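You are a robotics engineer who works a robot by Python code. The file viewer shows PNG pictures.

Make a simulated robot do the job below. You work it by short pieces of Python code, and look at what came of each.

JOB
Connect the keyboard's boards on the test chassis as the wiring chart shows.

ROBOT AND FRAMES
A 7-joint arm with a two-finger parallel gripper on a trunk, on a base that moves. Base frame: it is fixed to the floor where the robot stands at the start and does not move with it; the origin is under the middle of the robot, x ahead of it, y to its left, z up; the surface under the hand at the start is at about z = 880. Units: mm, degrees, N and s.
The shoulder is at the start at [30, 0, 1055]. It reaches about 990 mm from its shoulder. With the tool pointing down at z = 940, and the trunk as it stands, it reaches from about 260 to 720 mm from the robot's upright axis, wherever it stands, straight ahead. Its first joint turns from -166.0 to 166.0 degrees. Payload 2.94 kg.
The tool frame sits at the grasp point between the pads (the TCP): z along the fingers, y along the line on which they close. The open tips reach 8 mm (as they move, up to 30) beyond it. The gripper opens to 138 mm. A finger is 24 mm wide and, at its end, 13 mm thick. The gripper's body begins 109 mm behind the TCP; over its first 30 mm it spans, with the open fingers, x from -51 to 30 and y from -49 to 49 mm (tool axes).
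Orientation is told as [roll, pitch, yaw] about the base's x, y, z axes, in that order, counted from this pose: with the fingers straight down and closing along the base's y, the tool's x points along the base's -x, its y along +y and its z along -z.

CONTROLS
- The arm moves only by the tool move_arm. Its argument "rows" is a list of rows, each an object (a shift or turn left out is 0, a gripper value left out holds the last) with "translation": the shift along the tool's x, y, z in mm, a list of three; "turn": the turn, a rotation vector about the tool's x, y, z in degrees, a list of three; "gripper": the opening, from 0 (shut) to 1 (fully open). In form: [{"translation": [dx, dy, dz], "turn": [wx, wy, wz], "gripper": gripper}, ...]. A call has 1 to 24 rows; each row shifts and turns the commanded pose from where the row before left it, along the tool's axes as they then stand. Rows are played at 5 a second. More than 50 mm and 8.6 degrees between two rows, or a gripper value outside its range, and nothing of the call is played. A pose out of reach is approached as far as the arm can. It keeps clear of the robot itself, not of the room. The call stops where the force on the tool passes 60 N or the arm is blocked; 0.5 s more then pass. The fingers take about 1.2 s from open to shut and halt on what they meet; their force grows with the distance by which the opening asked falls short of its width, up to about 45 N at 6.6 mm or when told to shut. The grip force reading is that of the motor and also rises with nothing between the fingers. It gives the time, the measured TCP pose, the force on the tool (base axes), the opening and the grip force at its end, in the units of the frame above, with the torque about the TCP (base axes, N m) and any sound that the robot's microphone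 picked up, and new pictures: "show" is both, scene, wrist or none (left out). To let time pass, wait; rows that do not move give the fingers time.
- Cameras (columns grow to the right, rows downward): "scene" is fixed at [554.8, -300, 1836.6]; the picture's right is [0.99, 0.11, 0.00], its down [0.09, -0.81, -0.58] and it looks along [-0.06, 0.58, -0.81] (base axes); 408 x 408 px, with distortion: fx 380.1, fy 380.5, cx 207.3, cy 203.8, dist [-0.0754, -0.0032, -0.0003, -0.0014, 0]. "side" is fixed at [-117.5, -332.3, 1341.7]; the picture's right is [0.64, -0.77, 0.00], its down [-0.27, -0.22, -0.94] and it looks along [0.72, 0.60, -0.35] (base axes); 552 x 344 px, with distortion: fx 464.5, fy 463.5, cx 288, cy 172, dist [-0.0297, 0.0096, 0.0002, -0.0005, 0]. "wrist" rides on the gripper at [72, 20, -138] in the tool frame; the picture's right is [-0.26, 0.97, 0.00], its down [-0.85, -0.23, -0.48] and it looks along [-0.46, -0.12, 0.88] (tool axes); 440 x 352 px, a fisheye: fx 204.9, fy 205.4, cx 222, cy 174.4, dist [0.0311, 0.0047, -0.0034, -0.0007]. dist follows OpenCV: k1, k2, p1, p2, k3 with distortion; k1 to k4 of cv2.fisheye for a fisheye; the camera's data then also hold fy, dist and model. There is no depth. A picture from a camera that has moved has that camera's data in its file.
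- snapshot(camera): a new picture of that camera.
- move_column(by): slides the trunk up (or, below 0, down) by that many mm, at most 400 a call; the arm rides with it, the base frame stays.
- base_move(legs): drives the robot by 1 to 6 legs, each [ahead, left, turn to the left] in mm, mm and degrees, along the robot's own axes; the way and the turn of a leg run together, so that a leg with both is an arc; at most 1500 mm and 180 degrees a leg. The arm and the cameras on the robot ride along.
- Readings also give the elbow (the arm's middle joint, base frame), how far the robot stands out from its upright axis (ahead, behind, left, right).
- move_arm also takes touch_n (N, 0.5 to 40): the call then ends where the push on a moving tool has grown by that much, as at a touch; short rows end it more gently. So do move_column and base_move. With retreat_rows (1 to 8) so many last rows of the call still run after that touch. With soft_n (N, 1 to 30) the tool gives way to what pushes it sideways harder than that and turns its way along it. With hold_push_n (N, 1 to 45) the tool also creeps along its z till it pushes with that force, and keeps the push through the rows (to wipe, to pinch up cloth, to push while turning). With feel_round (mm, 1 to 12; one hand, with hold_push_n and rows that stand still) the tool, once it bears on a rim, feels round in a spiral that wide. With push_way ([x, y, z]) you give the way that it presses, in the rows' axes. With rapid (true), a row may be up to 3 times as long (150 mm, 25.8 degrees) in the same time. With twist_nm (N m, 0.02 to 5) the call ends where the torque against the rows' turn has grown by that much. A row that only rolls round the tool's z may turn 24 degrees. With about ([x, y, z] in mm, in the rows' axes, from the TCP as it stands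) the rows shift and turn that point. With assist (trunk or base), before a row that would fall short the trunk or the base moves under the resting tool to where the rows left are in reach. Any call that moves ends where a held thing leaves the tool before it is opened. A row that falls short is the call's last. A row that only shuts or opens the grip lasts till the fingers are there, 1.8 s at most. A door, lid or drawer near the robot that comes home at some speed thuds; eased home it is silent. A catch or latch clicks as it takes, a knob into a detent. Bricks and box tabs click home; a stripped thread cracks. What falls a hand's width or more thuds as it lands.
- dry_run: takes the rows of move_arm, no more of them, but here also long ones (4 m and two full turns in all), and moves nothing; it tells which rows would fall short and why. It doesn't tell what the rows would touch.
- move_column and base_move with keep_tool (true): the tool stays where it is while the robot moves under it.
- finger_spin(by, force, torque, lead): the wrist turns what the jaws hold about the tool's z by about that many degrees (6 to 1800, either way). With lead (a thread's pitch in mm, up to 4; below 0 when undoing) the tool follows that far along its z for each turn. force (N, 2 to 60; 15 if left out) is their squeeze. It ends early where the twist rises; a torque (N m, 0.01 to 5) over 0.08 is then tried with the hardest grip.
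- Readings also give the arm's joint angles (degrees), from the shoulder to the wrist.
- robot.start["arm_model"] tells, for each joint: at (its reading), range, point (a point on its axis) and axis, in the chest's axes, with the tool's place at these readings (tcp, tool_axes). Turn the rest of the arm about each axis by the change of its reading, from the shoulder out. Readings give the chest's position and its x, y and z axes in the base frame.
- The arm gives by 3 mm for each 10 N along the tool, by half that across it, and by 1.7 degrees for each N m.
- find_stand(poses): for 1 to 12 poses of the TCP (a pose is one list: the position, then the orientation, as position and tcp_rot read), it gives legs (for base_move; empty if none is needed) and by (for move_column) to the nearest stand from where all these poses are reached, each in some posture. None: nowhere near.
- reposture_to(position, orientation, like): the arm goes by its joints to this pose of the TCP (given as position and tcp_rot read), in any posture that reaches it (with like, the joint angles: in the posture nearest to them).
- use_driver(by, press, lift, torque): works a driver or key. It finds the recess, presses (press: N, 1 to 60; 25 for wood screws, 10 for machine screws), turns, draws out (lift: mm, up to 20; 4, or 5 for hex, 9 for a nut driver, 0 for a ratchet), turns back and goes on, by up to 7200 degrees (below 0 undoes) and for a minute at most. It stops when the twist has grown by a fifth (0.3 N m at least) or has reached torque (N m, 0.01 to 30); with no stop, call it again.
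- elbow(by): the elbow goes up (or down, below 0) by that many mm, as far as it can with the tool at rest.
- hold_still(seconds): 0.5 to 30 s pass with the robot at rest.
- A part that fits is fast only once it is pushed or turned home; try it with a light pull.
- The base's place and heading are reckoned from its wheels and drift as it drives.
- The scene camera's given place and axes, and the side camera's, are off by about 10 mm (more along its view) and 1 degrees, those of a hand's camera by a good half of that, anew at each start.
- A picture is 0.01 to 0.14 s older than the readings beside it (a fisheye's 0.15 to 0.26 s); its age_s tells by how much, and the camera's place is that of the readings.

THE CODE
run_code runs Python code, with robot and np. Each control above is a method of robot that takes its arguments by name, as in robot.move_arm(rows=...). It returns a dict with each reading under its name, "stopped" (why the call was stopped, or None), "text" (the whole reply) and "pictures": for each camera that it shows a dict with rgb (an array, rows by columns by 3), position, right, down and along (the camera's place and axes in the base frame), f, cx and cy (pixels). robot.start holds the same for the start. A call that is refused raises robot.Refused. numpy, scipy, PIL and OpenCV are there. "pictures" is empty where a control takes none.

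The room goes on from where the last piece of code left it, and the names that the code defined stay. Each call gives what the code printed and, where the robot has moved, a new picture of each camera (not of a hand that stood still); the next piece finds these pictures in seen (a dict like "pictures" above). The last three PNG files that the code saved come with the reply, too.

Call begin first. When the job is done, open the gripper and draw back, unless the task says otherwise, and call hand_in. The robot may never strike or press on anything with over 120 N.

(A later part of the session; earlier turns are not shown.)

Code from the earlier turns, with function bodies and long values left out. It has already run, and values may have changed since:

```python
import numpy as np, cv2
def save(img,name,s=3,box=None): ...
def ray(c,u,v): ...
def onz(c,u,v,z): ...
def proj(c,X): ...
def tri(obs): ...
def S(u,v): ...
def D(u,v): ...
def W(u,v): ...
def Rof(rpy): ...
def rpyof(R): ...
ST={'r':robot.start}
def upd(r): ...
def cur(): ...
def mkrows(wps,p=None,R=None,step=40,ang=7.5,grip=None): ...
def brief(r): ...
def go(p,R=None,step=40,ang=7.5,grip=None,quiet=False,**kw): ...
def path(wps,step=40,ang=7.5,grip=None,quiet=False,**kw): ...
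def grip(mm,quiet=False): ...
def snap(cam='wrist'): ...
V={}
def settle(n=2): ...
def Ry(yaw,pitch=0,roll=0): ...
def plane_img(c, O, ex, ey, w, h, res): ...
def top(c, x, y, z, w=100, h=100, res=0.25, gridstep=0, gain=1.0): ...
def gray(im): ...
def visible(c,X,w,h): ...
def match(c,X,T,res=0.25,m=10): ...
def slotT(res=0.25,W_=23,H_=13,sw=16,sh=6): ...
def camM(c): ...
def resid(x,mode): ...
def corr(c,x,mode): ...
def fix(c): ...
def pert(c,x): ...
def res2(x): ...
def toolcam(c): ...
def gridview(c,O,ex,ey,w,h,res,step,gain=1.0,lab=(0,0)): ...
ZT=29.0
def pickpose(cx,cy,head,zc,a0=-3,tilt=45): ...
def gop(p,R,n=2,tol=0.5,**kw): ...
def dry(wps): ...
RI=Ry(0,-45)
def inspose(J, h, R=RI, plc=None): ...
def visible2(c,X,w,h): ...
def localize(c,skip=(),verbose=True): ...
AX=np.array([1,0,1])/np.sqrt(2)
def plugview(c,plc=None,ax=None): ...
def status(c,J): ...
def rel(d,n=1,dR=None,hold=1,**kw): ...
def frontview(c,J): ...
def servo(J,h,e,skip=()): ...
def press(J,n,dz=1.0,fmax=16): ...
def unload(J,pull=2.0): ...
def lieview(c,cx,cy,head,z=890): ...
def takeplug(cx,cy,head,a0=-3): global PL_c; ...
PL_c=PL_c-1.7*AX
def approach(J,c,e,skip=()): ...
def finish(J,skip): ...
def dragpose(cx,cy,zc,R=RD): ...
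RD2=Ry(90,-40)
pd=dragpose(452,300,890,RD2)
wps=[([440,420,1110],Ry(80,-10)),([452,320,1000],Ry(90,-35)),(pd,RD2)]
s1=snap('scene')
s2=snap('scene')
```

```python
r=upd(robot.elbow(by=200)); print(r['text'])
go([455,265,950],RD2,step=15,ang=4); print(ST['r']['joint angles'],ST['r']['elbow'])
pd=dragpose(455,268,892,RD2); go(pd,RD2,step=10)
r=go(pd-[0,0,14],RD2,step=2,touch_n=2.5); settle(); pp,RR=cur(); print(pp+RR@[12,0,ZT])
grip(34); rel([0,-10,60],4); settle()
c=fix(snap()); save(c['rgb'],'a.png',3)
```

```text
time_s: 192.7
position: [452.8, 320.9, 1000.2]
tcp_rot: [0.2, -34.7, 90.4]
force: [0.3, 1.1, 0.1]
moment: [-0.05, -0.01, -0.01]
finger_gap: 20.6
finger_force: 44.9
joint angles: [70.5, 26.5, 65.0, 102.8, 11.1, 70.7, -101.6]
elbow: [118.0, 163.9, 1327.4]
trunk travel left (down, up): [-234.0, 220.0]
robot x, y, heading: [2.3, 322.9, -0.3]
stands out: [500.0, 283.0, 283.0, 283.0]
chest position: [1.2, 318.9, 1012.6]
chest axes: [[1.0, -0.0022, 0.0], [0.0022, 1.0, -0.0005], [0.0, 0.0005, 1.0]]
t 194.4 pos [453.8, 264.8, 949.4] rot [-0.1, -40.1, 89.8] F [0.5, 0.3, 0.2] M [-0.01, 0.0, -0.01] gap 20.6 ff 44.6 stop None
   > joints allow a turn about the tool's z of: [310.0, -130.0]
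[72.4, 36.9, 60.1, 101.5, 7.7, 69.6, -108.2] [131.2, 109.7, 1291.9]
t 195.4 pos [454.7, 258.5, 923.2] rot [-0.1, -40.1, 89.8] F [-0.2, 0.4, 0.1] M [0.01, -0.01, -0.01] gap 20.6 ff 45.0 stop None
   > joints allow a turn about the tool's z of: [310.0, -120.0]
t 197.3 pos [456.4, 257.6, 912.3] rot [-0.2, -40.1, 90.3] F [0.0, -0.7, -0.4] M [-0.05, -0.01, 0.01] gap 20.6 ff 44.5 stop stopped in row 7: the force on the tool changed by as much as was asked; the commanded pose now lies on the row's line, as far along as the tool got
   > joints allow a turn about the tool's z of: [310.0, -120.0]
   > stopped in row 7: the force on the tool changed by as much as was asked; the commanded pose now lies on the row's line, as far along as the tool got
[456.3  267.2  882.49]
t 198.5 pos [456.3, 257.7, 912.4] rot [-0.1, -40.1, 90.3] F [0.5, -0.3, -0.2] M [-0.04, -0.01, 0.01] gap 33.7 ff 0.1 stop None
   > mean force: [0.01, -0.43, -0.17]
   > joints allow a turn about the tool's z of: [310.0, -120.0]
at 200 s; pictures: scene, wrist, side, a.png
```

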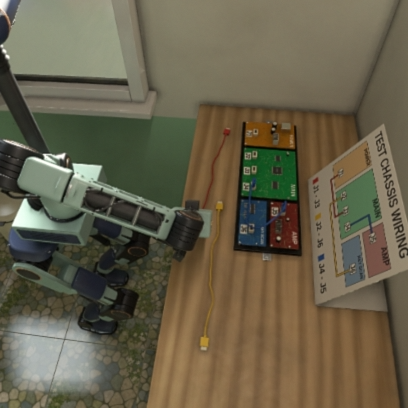

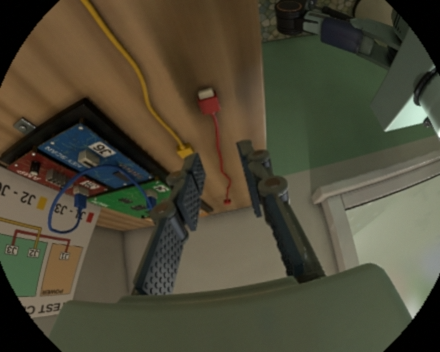

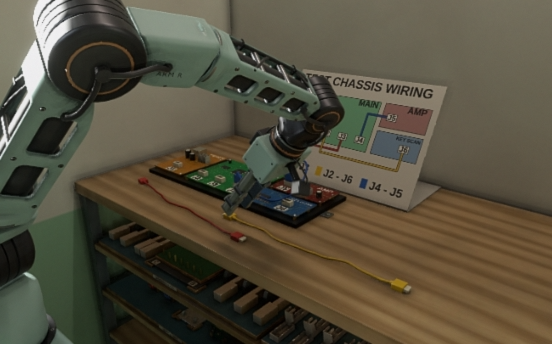

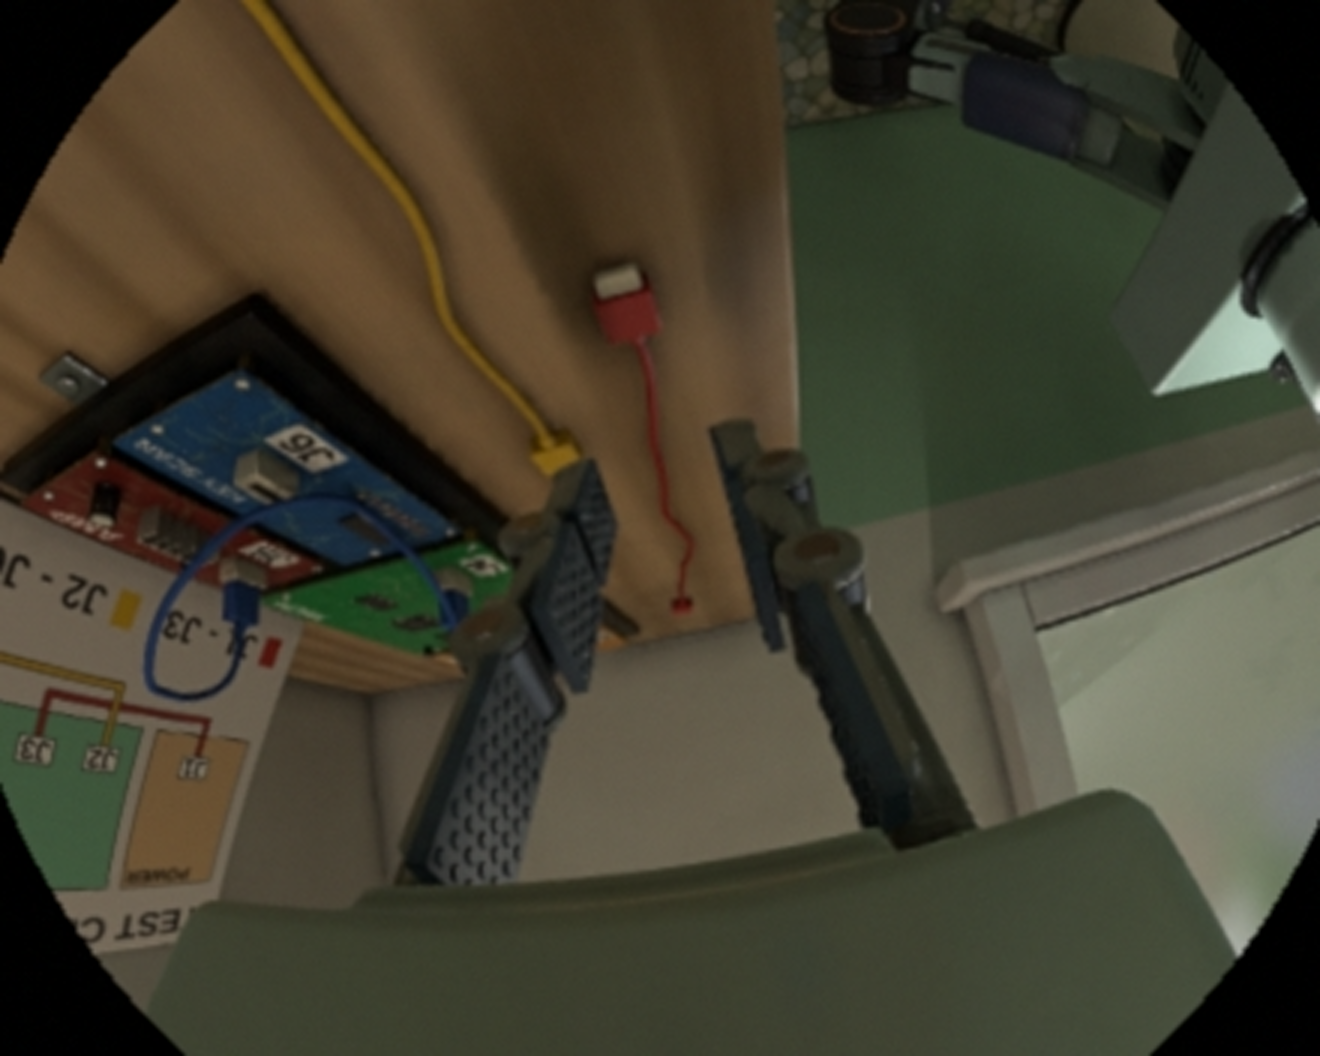

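```python
p,R=pickpose(456,268,270,903)
dry([([460,270,1020],Ry(90,0)),(p+[0,0,60],R),(p-[0,0,23],R)])
go([460,270,1020],Ry(90,0)); print(ST['r']['joint angles'],ST['r']['elbow'])
go(p+[0,0,60],R); print(ST['r']['joint angles'],ST['r']['elbow'])
go(p,R,step=20); settle(); print(ST['r']['joint angles'],ST['r']['elbow'])
c=fix(snap()); save(lieview(c,456,268,270),'a.png',1); save(c['rgb'],'b.png',2)
```

```text
every row is in reach
t 202.0 pos [461.0, 271.2, 1020.1] rot [0.4, 0.3, 90.0] F [0.4, 0.1, 0.5] M [0.01, 0.03, 0.02] gap 33.9 ff 0.0 stop None
   > joints allow a turn about the tool's z of: [260.0, -130.0]
[54.8, 14.4, 57.3, 98.6, -12.9, 74.2, -84.8] [120.4, 248.9, 1359.2]
t 203.6 pos [455.2, 283.5, 992.7] rot [-0.3, 44.8, 89.5] F [-0.6, -0.5, 0.1] M [0.02, 0.0, 0.0] gap 33.9 ff 0.2 stop None
   > joints allow a turn about the tool's z of: [220.0, -140.0]
[18.8, 23.5, 48.3, 105.8, -54.2, 90.6, -43.0] [195.3, 290.2, 1336.0]
t 204.7 pos [456.0, 282.9, 930.7] rot [-0.2, 44.9, 90.1] F [0.2, -0.1, -0.3] M [-0.02, 0.0, -0.01] gap 33.9 ff 0.1 stop None
   > joints allow a turn about the tool's z of: [210.0, -140.0]
[17.0, 29.5, 46.6, 109.9, -58.3, 86.5, -35.5] [231.7, 286.4, 1315.1]
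at 205 s; pictures: scene, wrist, side, a.png, b.png
```

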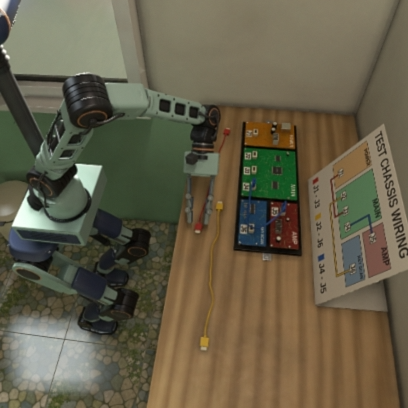

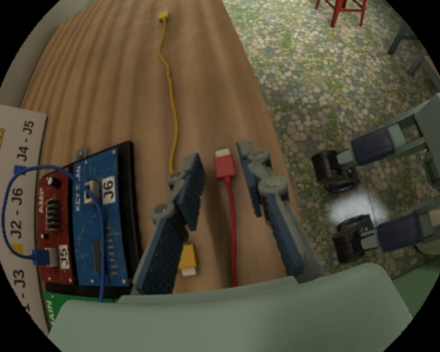

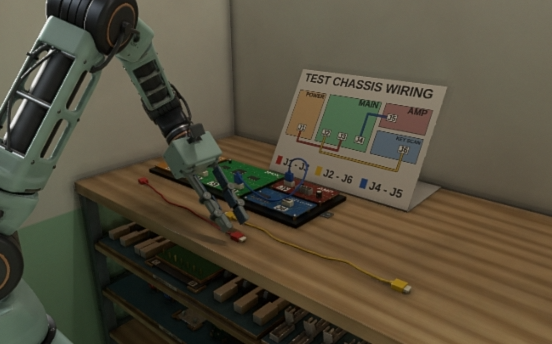

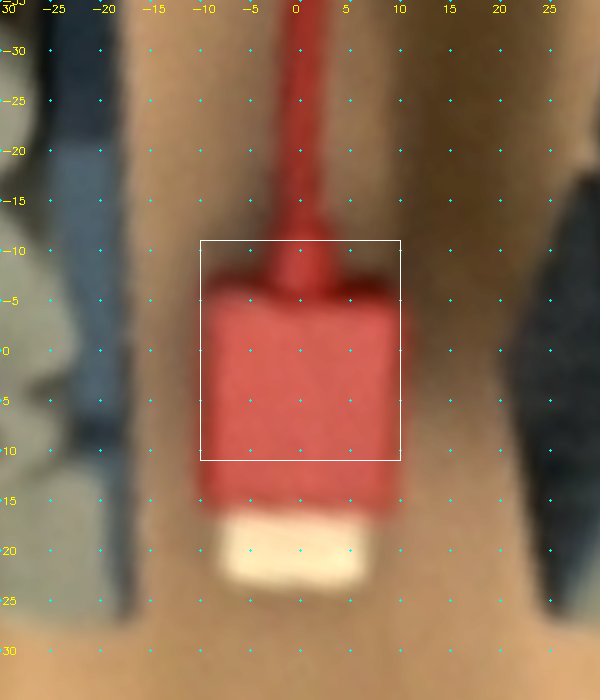

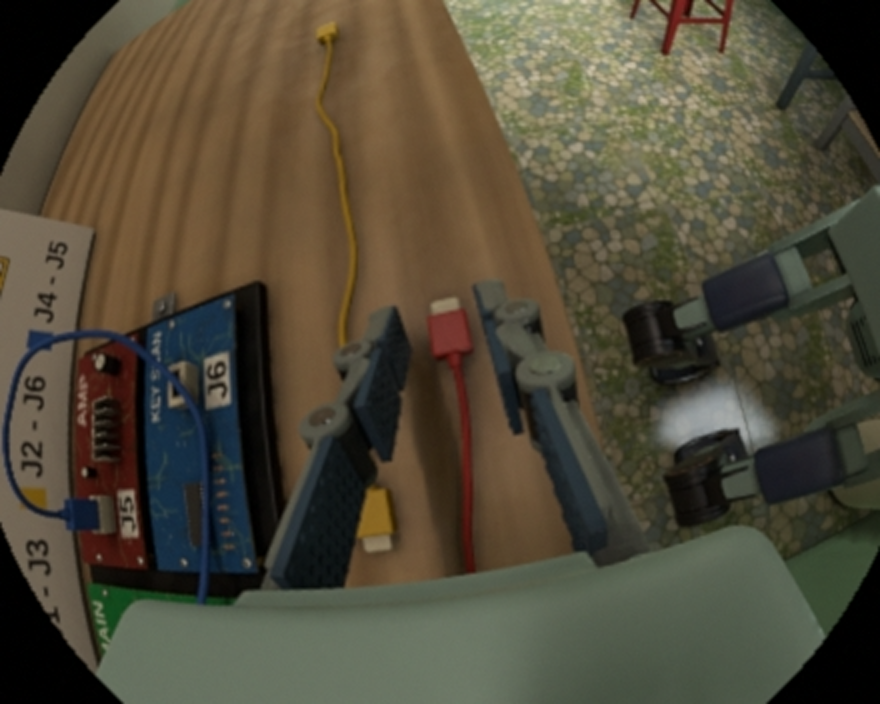

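```python
c=takeplug(455.9,262.7,269)
```

```text
t 208.3 pos [455.1, 277.6, 908.4] rot [-0.1, 45.2, 89.2] F [0.1, 0.5, 0.8] M [-0.01, 0.04, -0.02] gap 33.9 ff 0.1 stop stopped in row 6: the force on the tool changed by as much as was asked; the commanded pose now lies on the row's line, as far along as the tool got
   > joints allow a turn about the tool's z of: [210.0, -150.0]
   > stopped in row 6: the force on the tool changed by as much as was asked; the commanded pose now lies on the row's line, as far along as the tool got
corner [454.86 265.38 879.45]
t 210.7 pos [457.8, 278.4, 910.8] rot [-0.1, 45.2, 89.2] F [-0.3, 0.0, 0.3] M [0.01, -0.02, 0.02] gap 19.9 ff 44.7 stop None
   > mean force: [-0.09, 0.39, -0.35]
   > joints allow a turn about the tool's z of: [210.0, -150.0]
PL_c [-7.23  0.   29.33]
t 212.2 pos [455.5, 277.4, 939.3] rot [-0.2, 45.1, 89.1] F [-0.3, 0.0, 0.6] M [0.04, 0.02, 0.01] gap 19.9 ff 44.4 stop None
   > joints allow a turn about the tool's z of: [220.0, -140.0]
at 212 s; pictures: scene, wrist, side, a.png
```

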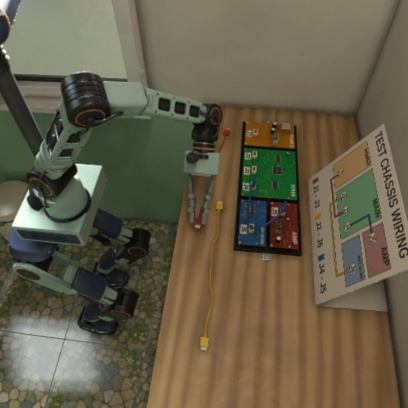

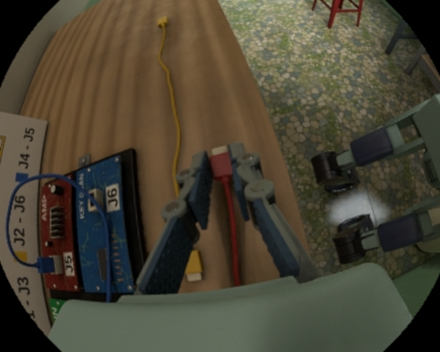

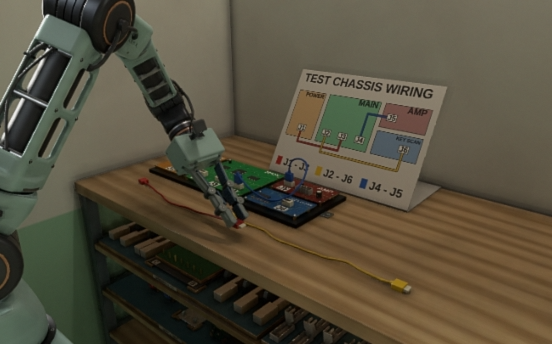

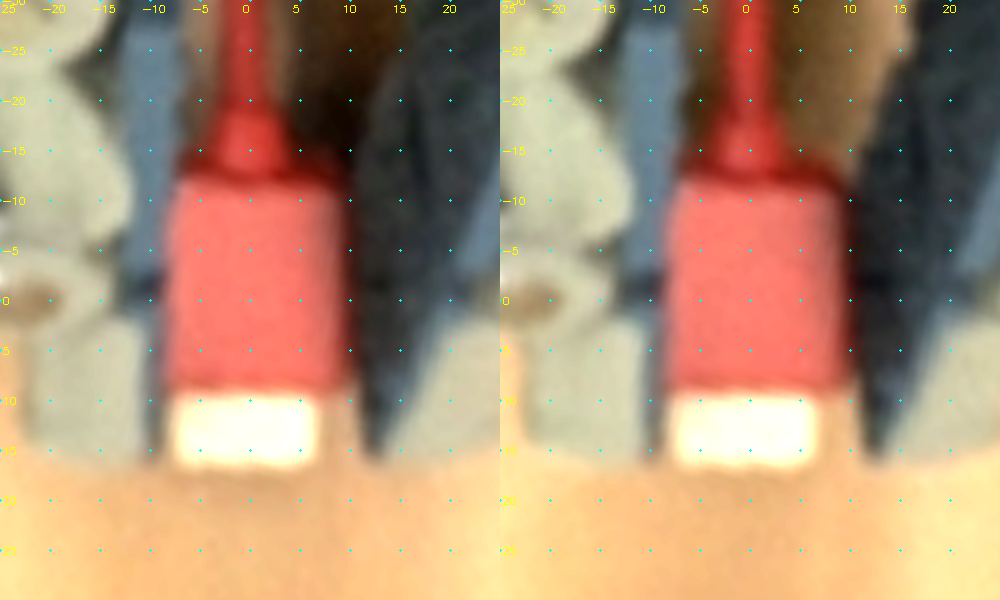

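```python
PL_c=PL_c-2.5*AX; print(PL_c)
go([470,320,1030],Ry(75,25),step=20,ang=5)
go([510,390,1070],Ry(35,0),step=20,ang=5)
r=upd(robot.move_column(by=-95,keep_tool=True)); brief(r); print(r['joint angles'])
s1=snap('scene')
go([570,470,1030],Ry(5,-35),step=20,ang=5)
go(inspose('J3',25),RI,step=15,ang=5); settle()
s2=snap('scene'); c=localize(fix(snap()),skip=('J4','J5','J6')); e=status(c,'J3'); print(ST['r']['joint angles'])
save(np.hstack([s1['rgb'][60:300,120:380],s2['rgb'][60:300,120:380]]),'a.png',3); save(np.hstack([frontview(c,'J3'),plugview(c)]),'b.png',1)
```

```text
[-8.99  0.   27.57]
t 213.8 pos [471.9, 320.3, 1031.7] rot [0.6, 24.8, 75.3] F [0.7, -0.4, -0.5] M [0.01, 0.01, 0.0] gap 19.9 ff 44.8 stop None
   > joints allow a turn about the tool's z of: [230.0, -140.0]
t 216.3 pos [510.9, 389.2, 1071.5] rot [-0.3, -0.4, 34.6] F [0.0, 0.2, -0.4] M [-0.01, -0.04, 0.0] gap 19.9 ff 44.8 stop None
   > joints allow a turn about the tool's z of: [190.0, -190.0]
t 218.4 pos [510.8, 389.7, 1069.4] rot [-0.3, -0.2, 34.6] F [0.4, -0.1, -0.2] M [-0.04, 0.03, 0.0] gap 19.9 ff 44.7 stop None
[22.7, 22.9, 49.2, 62.8, -17.7, 100.9, -14.3]
t 221.1 pos [568.6, 470.4, 1030.7] rot [-0.1, -34.7, 5.5] F [-0.7, 0.4, 0.0] M [-0.02, -0.03, 0.01] gap 19.9 ff 44.8 stop None
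   > joints allow a turn about the tool's z of: [150.0, -230.0]
t 222.7 pos [585.5, 479.6, 970.9] rot [0.1, -45.2, 0.0] F [0.9, -0.3, 0.1] M [-0.05, 0.0, -0.04] gap 19.9 ff 44.6 stop None
   > joints allow a turn about the tool's z of: [110.0, -240.0]
loc ['L1', 'L2', 'L3', 'L4', 'L6', 'J1', 'J2', 'J3'] [ 0.11 -0.13 -0.07  0.    0.02 -0.12] rms px 0.10195952678671227
tip-socket [ 1.46 -0.32 23.18] axis [ 0. -0. -1.] rpy [ -0.1  -45.19   0.15] reading diff [-0.04 -0.    0.03]
[16.2, 5.6, 42.8, 109.9, -44.7, 30.8, 56.8]
at 223 s; pictures: scene, wrist, side, a.png, b.png
```

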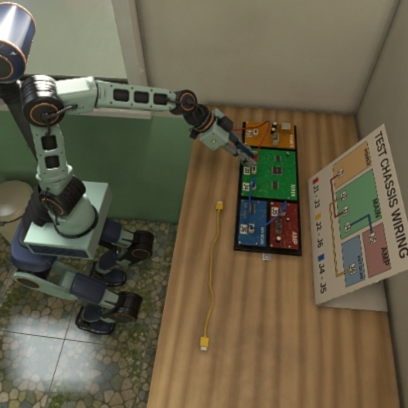

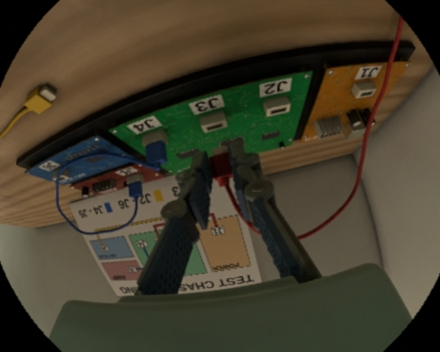

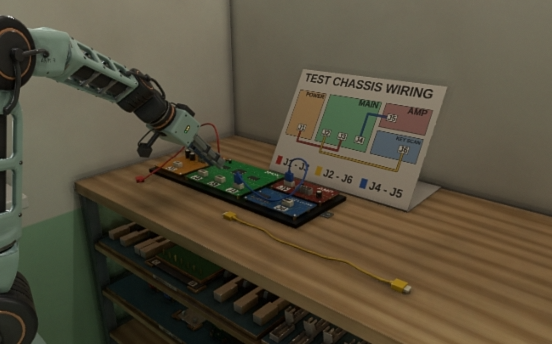

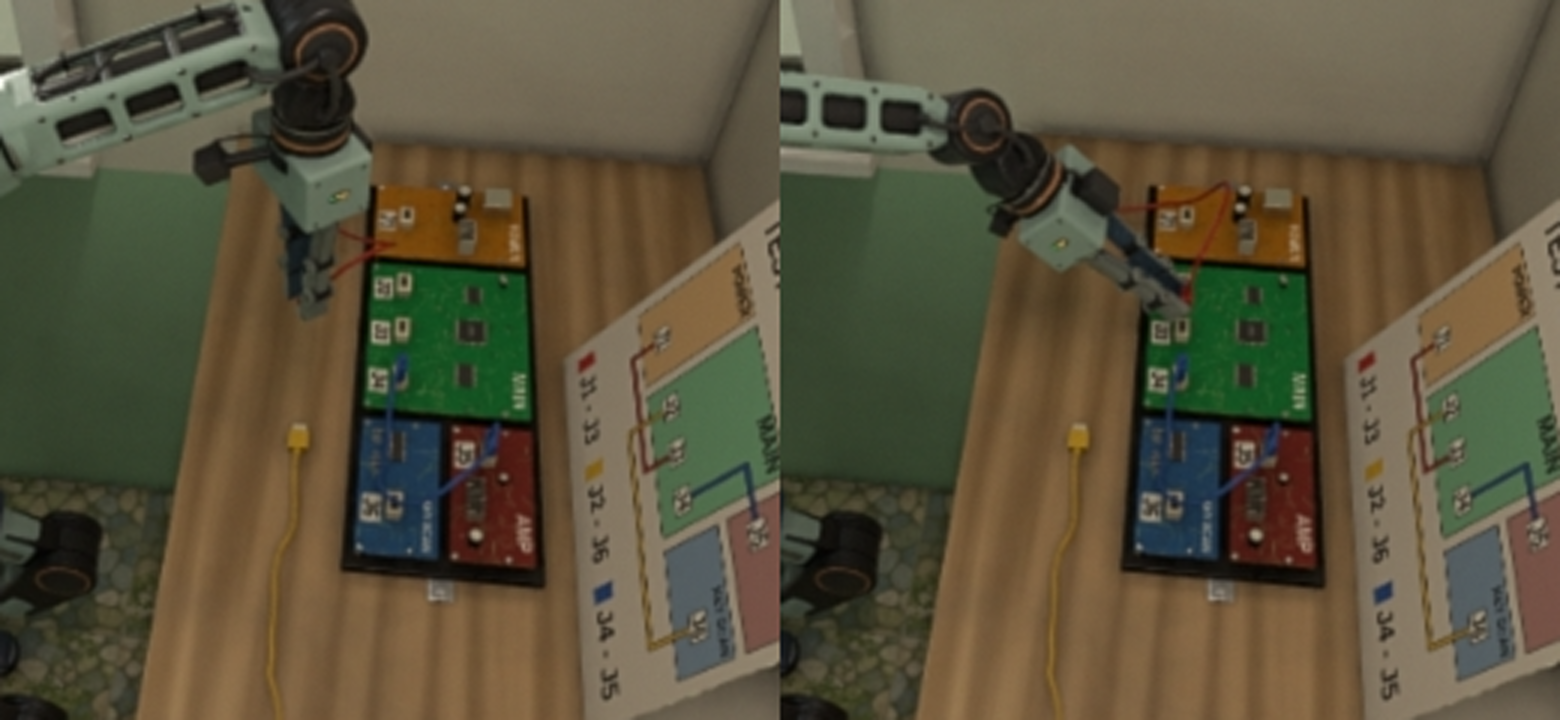

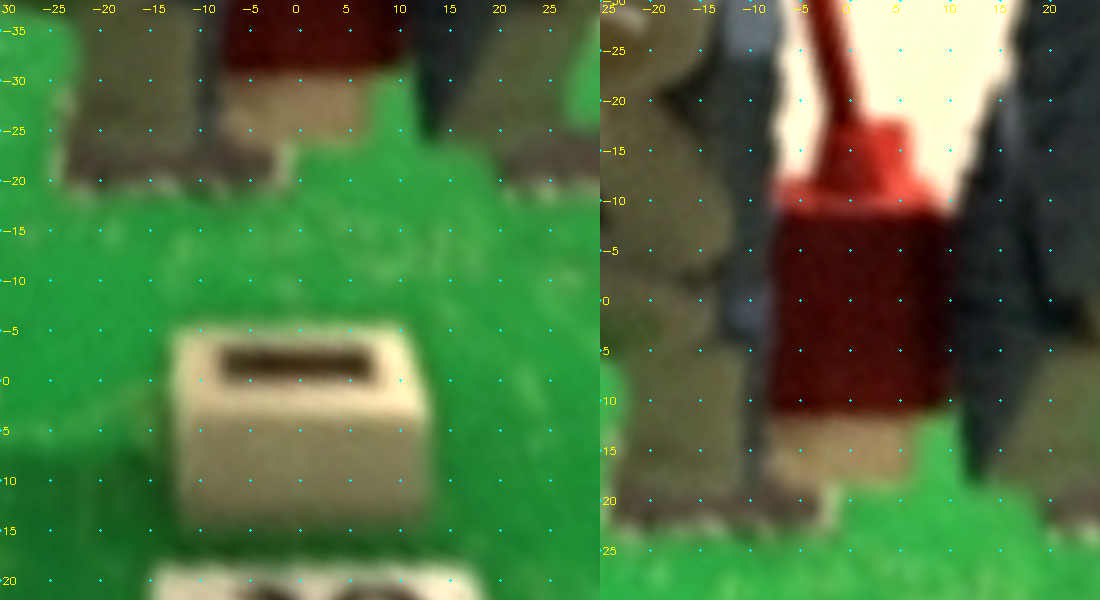

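```python
AIM=np.array([0.7,-0.2,0])
DONE=('J4','J5','J6')
c,e=approach('J3',c,e,skip=DONE)
f1=frontview(c,'J3')
r=rel([0,0,-9],9,hold=0,touch_n=5); brief(r)
r=settle(3)
c=localize(fix(snap()),skip=DONE+('J3',)); e=status(c,'J3')
save(np.hstack([f1,frontview(c,'J3')]),'a.png',1)
```

```text
loc ['L1', 'L2', 'L3', 'L4', 'L6', 'J1', 'J2', 'J3'] [ 0.01 -1.92 -0.31  0.06  0.52 -0.25] rms px 0.11300627344143198
tip-socket [ 1.42 -0.27 23.2 ] axis [ 0. -0. -1.] rpy [ -0.14 -45.23   0.12] reading diff [-0.02 -0.11  0.03]
loc ['L1', 'L2', 'L3', 'L4', 'L6', 'J2', 'J3'] [ 0.73 -0.59 -0.23 -0.01  0.04 -0.08] rms px 0.1501585204256496
tip-socket [ 1.06 -0.84  8.85] axis [ 0. -0. -1.] rpy [ -0.09 -45.21  -0.33] reading diff [ 0.24 -0.42 -1.01]
loc ['L1', 'L2', 'L3', 'L4', 'L6', 'J2'] [ 0.77 -1.34 -0.09  0.    0.08 -0.12] rms px 0.05481030185890395
tip-socket [0.69 0.73 2.95] axis [ 0. -0. -1.] rpy [ -0.14 -45.25  -0.27] reading diff [ 0.75 -1.04 -0.23]
loc ['L1', 'L2', 'L3', 'L4', 'L6', 'J2'] [ 0.47 -1.18 -0.47  0.03  0.06 -0.13] rms px 0.05725793278305128
tip-socket [ 0.66 -0.27  2.65] axis [ 0. -0. -1.] rpy [ -0.13 -45.19  -0.28] reading diff [ 0.65 -1.34 -0.61]
t 228.4 pos [585.2, 478.9, 946.1] rot [0.0, -45.5, -0.4] F [1.7, -0.1, 0.7] M [-0.05, -0.05, 0.01] gap 19.9 ff 45.5 stop stopped in row 8: the force on the tool changed by as much as was asked; the commanded pose now lies on the row's line, as far along as the tool got
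   > joints allow a turn about the tool's z of: [110.0, -250.0]
   > stopped in row 8: the force on the tool changed by as much as was asked; the commanded pose now lies on the row's line, as far along as the tool got
loc ['L2', 'L3', 'L4', 'J2'] [ 0.14  0.21 -0.05  0.01  0.03 -0.14] rms px 0.04835760154576604
tip-socket [ 0.99 -0.93 -1.62] axis [ 0.01 -0.   -1.  ] rpy [ -0.07 -45.43  -0.25] reading diff [-0.25  0.34 -0.08]
at 229 s; pictures: scene, wrist, side, a.png
```

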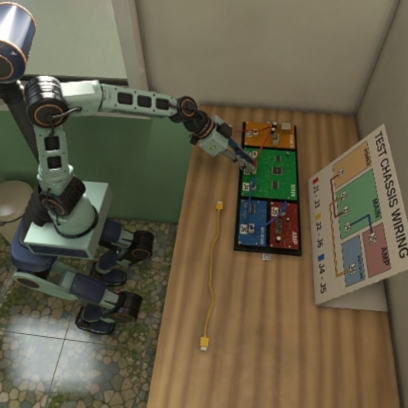

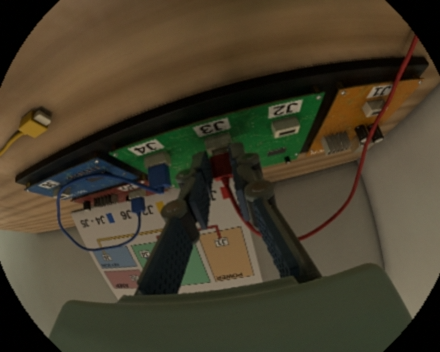

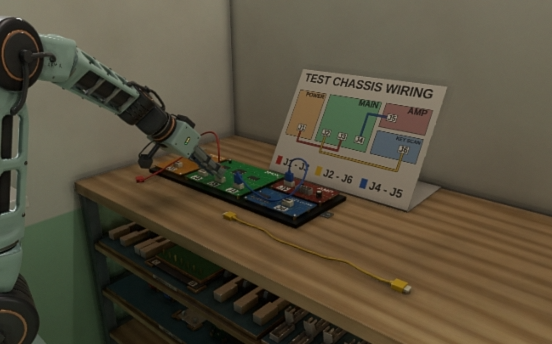

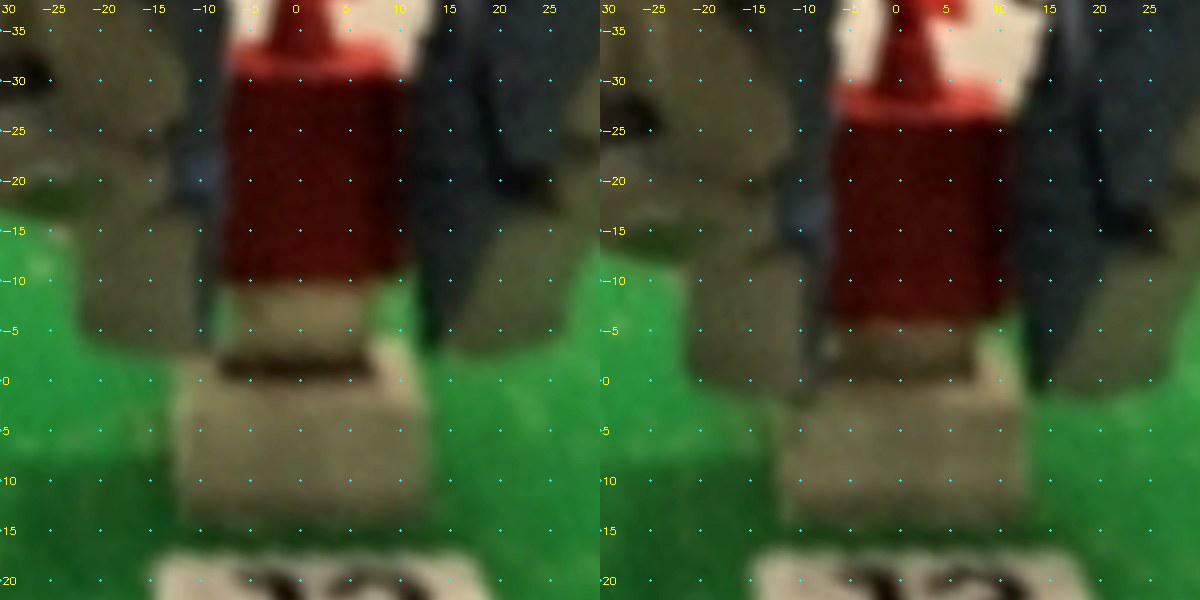

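```python
rel([0,0.6,0])
r=press('J3',16,1.5,15.5)
c=localize(fix(snap()),skip=DONE+('J3',)); e=status(c,'J3')
save(np.hstack([frontview(c,'J3'),plugview(c)]),'a.png',1)
```

```text
0 [ 1.24 -1.43 -1.46] F [ 3.22 -1.01  2.47] pitch [-0.2, -45.6, -0.6] None []
1 [ 1.25 -1.09 -1.67] F [ 2.82 -0.99  4.85] pitch [0.0, -45.8, -0.4] None []
2 [-0.09  0.06 -2.62] F [ 2.74 -1.02  6.34] pitch [0.0, -45.9, -0.5] None []
3 [-0.03 -0.1  -2.97] F [2.74 0.43 6.9 ] pitch [0.2, -46.0, -0.5] None []
4 [ 0.42  0.46 -3.83] F [2.34 0.25 9.15] pitch [0.0, -46.1, -0.5] None []
5 [ 0.53 -0.67 -3.04] F [ 2.53  0.46 10.61] pitch [0.1, -46.3, -0.5] None []
6 [ 0.52 -0.44 -6.43] F [2.71 0.67 8.66] pitch [0.0, -46.1, -0.5] None ['heard: snap']
7 [ 1.12 -0.2  -7.83] F [2.85 0.32 8.32] pitch [0.0, -46.1, -0.4] None []
8 [ 1.08 -0.21 -7.88] F [ 2.11 -0.21 11.32] pitch [-0.1, -46.2, -0.5] None []
9 [ 1.08 -0.03 -7.88] F [ 2.81 -0.23 14.46] pitch [0.5, -46.2, -0.6] None []
10 [ 1.19 -0.17 -7.89] F [ 2.63 -0.65 16.17] pitch [0.3, -46.4, -0.6] None []
loc ['L2', 'L3', 'L4', 'J2'] [ 0.62  0.01  0.18 -0.02  0.03 -0.15] rms px 0.0602708230362303
tip-socket [ 1.05 -0.27 -7.92] axis [ 0.02  0.   -1.  ] rpy [  0.13 -46.41  -0.43] reading diff [-0.15 -0.05 -0.03]
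at 237 s; pictures: scene, wrist, side, a.png
```

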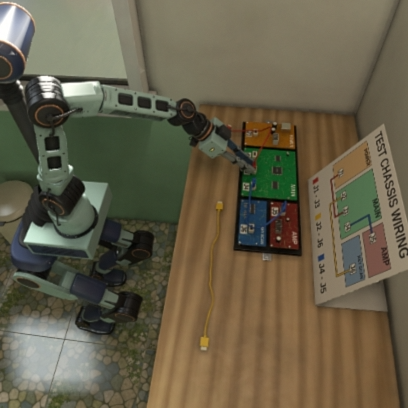

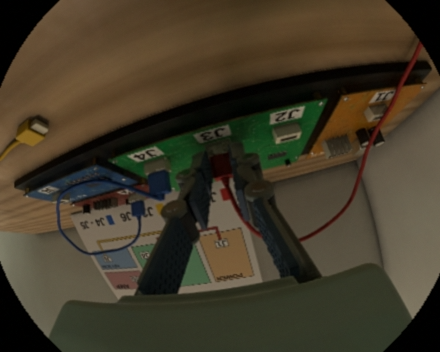

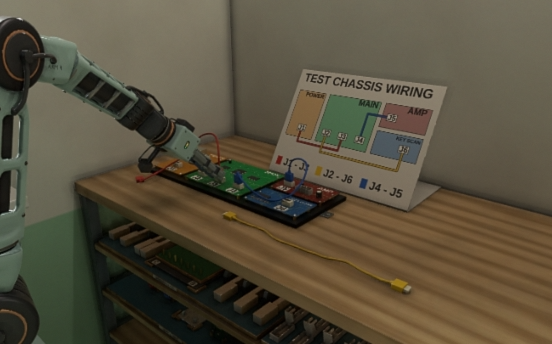

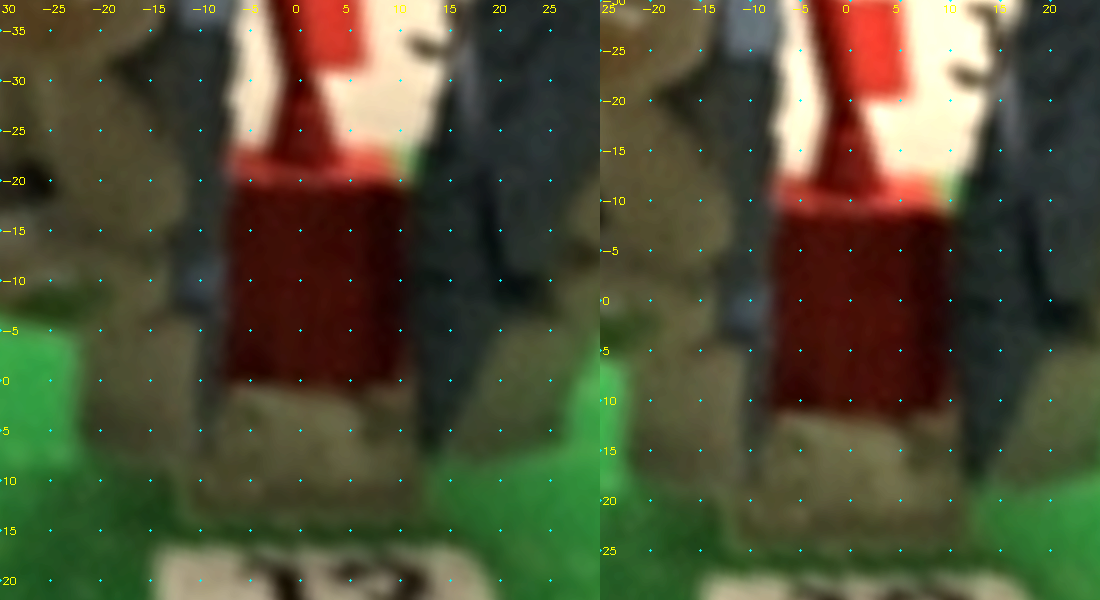

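```python
c2=finish('J3',DONE+('J3',))
save(np.hstack([frontview(c2,'J3'),frontview(c2,'J4')]),'a.png',1)
go([490,490,1050],Ry(0,-20),step=25)
r=upd(robot.move_column(by=130,keep_tool=True))
go([490,640,1030],Ry(0,0),step=25); grip(80,True); settle(); print(ST['r']['joint angles'])
c=fix(snap()); V['m']=c
save(c['rgb'],'b.png',3); save(top(c,505,680,890,140,140,0.2,10,1.5),'c.png',1)
```

```text
up 3.0 [ 1.11 -0.17 -7.92] [3.26, 0.35, 11.05] []
 up 3.0 [ 1.14 -0.17 -7.86] [3.24, 0.59, 6.03] []
 up 3.0 [ 1.06 -0.07 -7.88] [3.54, 0.81, 1.88] []
 up 1.6 [ 0.1   0.03 -7.43] [3.45, 1.25, -1.55] []
 up 0.8 [ 0.1   0.03 -7.43] [3.34, 0.74, -1.63] []
 up 0.8 [ 0.04  0.01 -7.47] [5.19, 0.88, -3.41] []
[3.1, 1.03, -1.61]
t 244.4 pos [548.2, 481.2, 976.6] rot [0.4, -45.0, -0.7] F [-0.7, -1.0, -0.1] M [-0.03, 0.02, 0.0] gap 31.3 ff 0.0 stop None
   > joints allow a turn about the tool's z of: [40.0, -220.0]
loc ['L2', 'L3', 'L4', 'L6', 'J2'] [ 0.67 -0.18 -0.51  0.02  0.07 -0.1 ] rms px 0.04519205190152546
t 246.6 pos [489.1, 489.1, 1050.4] rot [-0.1, -20.0, 0.3] F [-0.1, 0.3, -0.2] M [0.0, 0.04, -0.01] gap 31.3 ff 0.1 stop None
   > joints allow a turn about the tool's z of: [140.0, -200.0]
t 251.5 pos [490.6, 641.9, 1032.8] rot [0.1, -0.2, -0.1] F [0.0, 0.1, -0.7] M [0.01, -0.01, -0.01] gap 31.3 ff 0.0 stop None
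   > joints allow a turn about the tool's z of: [140.0, -240.0]
[-15.8, 33.1, 31.4, 71.4, -16.8, 79.8, 45.9]
at 254 s; pictures: scene, wrist, side, a.png, b.png, c.png
```

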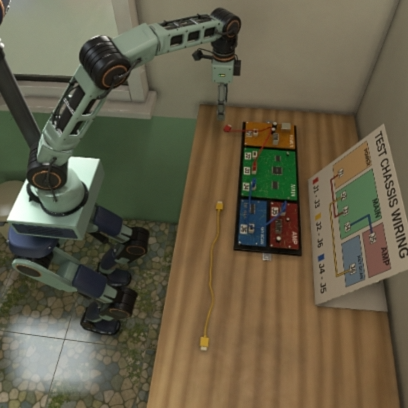

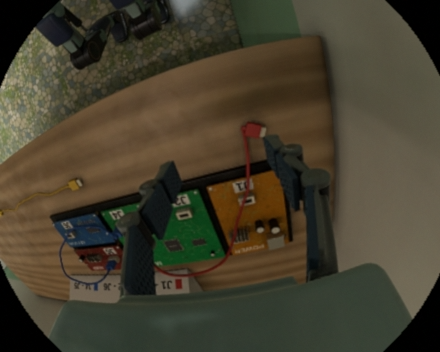

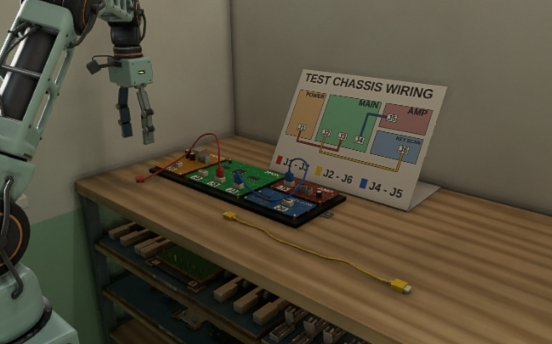

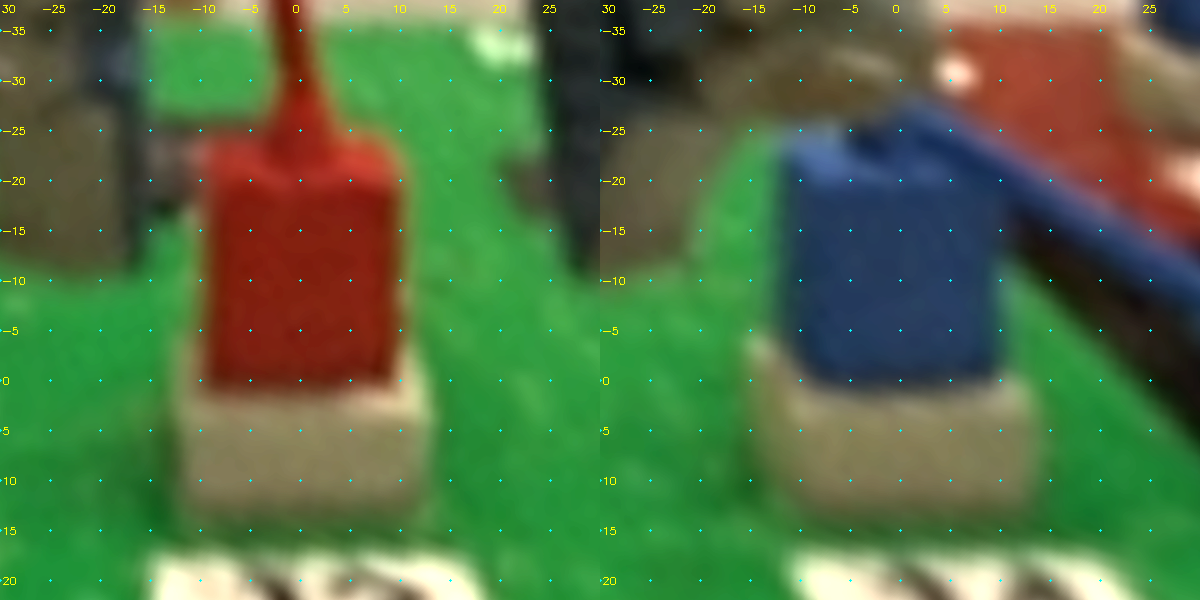

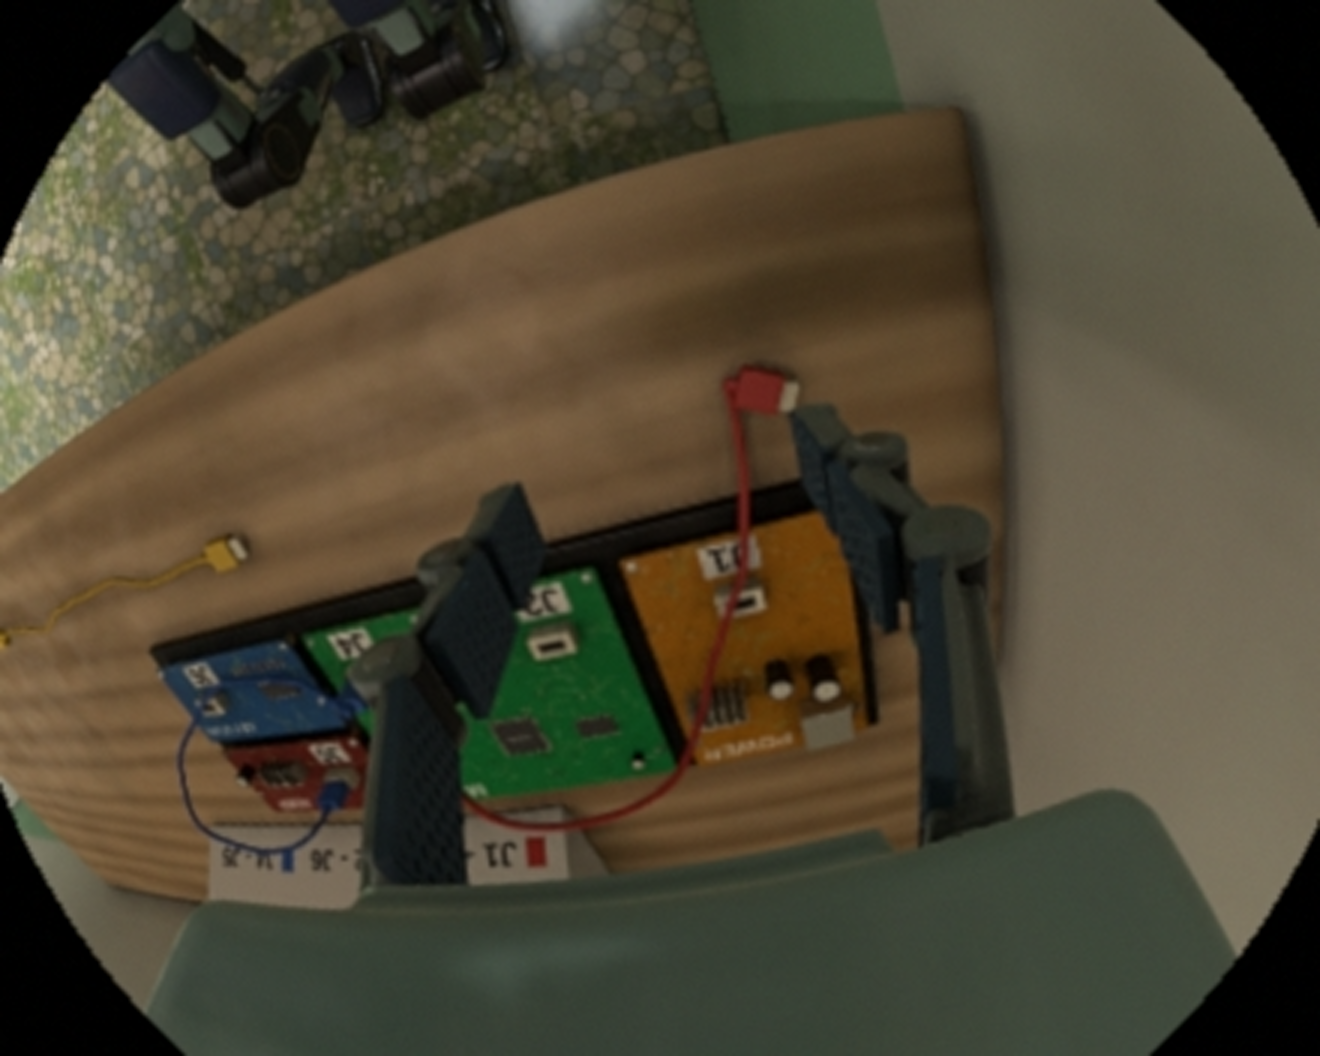

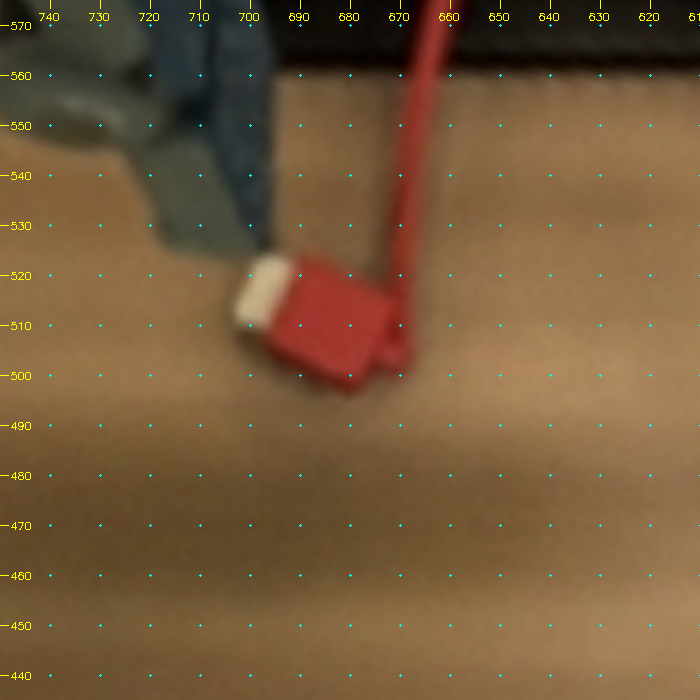

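```python
grip(32,True)
p,R=pickpose(511.5,684,66,910,a0=4,tilt=25)
dry([(p+[0,0,60],R),(p-[0,0,30],R)])
go(p+[0,0,60],R,step=25); go(p,R,step=15); settle(); print(ST['r']['joint angles'])
c=fix(snap()); save(lieview(c,511.5,684,66),'a.png',1); save(c['rgb'],'b.png',2)
```

```text
every row is in reach
t 258.4 pos [511.6, 685.4, 1000.8] rot [-0.5, 25.0, -114.0] F [0.9, 0.2, 0.3] M [0.03, -0.01, -0.02] gap 32.2 ff 0.4 stop None
   > joints allow a turn about the tool's z of: [40.0, -360.0]
t 259.5 pos [513.4, 686.8, 941.8] rot [0.1, 25.0, -114.1] F [1.2, -0.2, 0.3] M [-0.02, -0.01, 0.07] gap 32.2 ff 0.0 stop None
   > joints allow a turn about the tool's z of: [60.0, -360.0]
[-19.8, 28.1, 15.3, 95.9, 10.4, 36.4, 138.7]
at 260 s; pictures: scene, wrist, side, a.png, b.png
```

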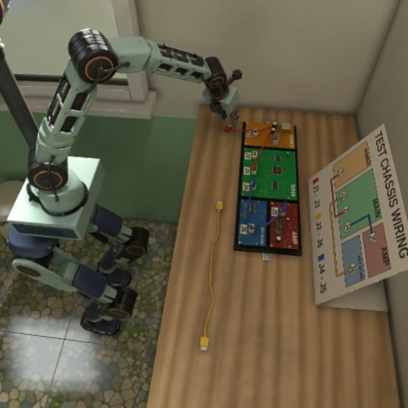

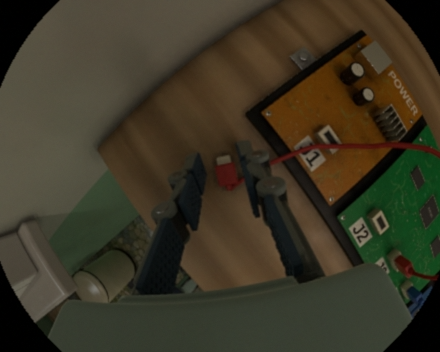

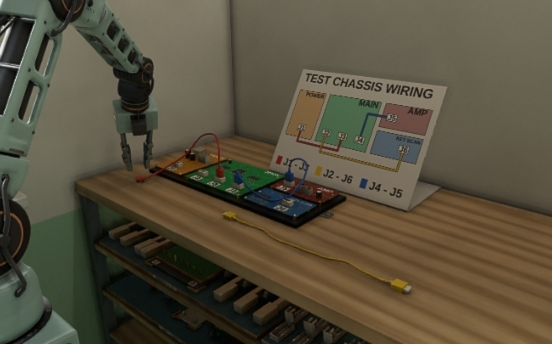

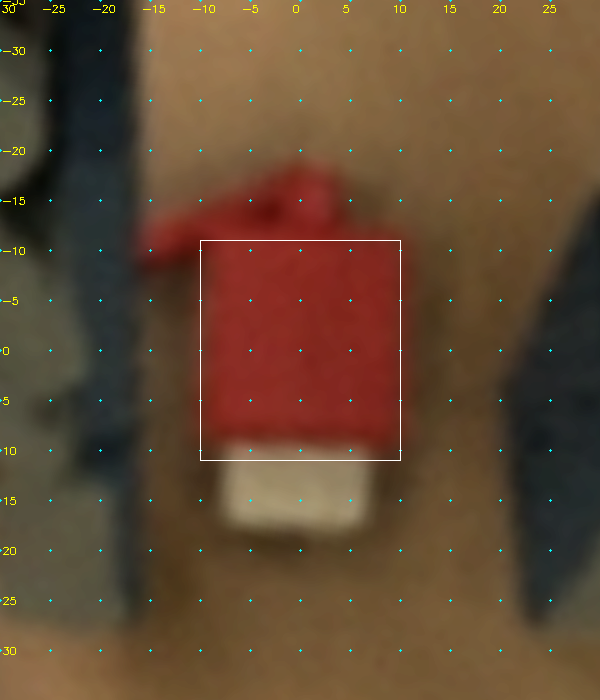

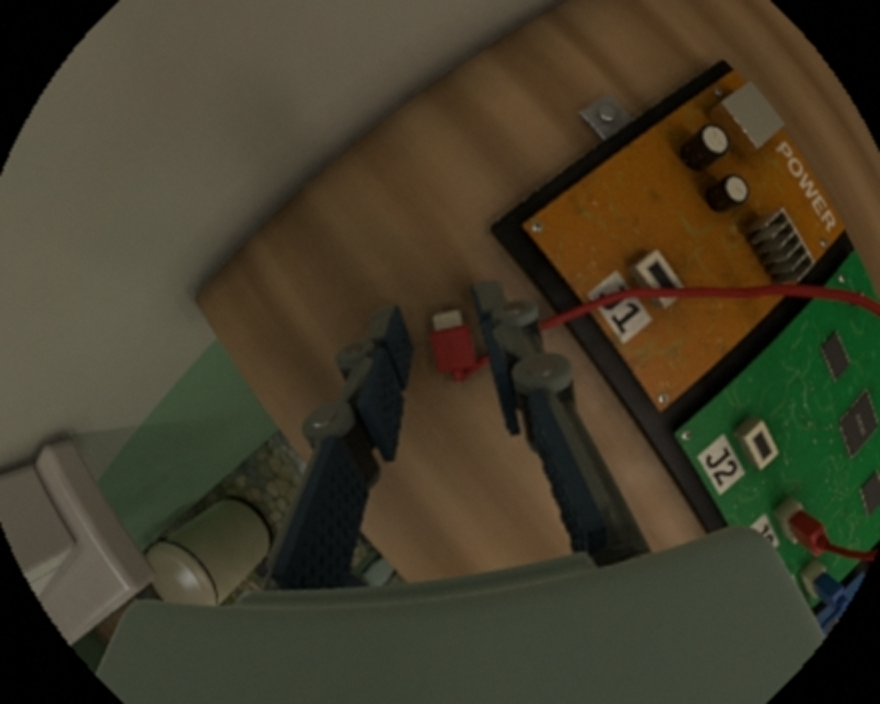

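```python
p,R=pickpose(511.5,684,65,890,a0=3,tilt=25)
go(p,R,step=8,quiet=True); settle()
r=go(p-[0,0,15],R,step=2,touch_n=2.5); settle(); pp,RR=cur(); cn=pp+RR@[-12,0,ZT]; print(cn)
assert abs(cn[2]-880)<2.5
rel([0,0,1]); grip(24,True); grip(0); rel([0,0,10],2)
p,R=pickpose(478,732,95,893,a0=4.5,tilt=25)
r=go(p,R,step=8,ang=4); settle()
c=fix(snap()); save(c['rgb'],'a.png',3)
```

```text
t 263.3 pos [512.2, 685.0, 911.4] rot [0.0, 25.1, -115.1] F [-0.3, -1.0, 1.3] M [0.01, 0.01, 0.02] gap 32.1 ff 0.1 stop stopped in row 7: the force on the tool changed by as much as was asked; the commanded pose now lies on the row's line, as far along as the tool got
   > joints allow a turn about the tool's z of: [60.0, -360.0]
   > stopped in row 7: the force on the tool changed by as much as was asked; the commanded pose now lies on the row's line, as far along as the tool got
[512.91 686.4  880.05]
t 265.7 pos [511.2, 684.4, 912.9] rot [0.0, 25.1, -115.1] F [0.6, 0.4, 1.5] M [0.03, -0.02, 0.01] gap 20.0 ff 45.2 stop None
   > mean force: [-0.12, 0.25, 0.2]
   > joints allow a turn about the tool's z of: [60.0, -360.0]
t 268.5 pos [477.0, 733.7, 923.7] rot [0.3, 25.1, -85.1] F [-0.1, 0.1, 0.2] M [-0.01, 0.01, 0.02] gap 20.0 ff 44.5 stop None
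   > joints allow a turn about the tool's z of: [70.0, -330.0]
at 269 s; pictures: scene, wrist, side, a.png
```

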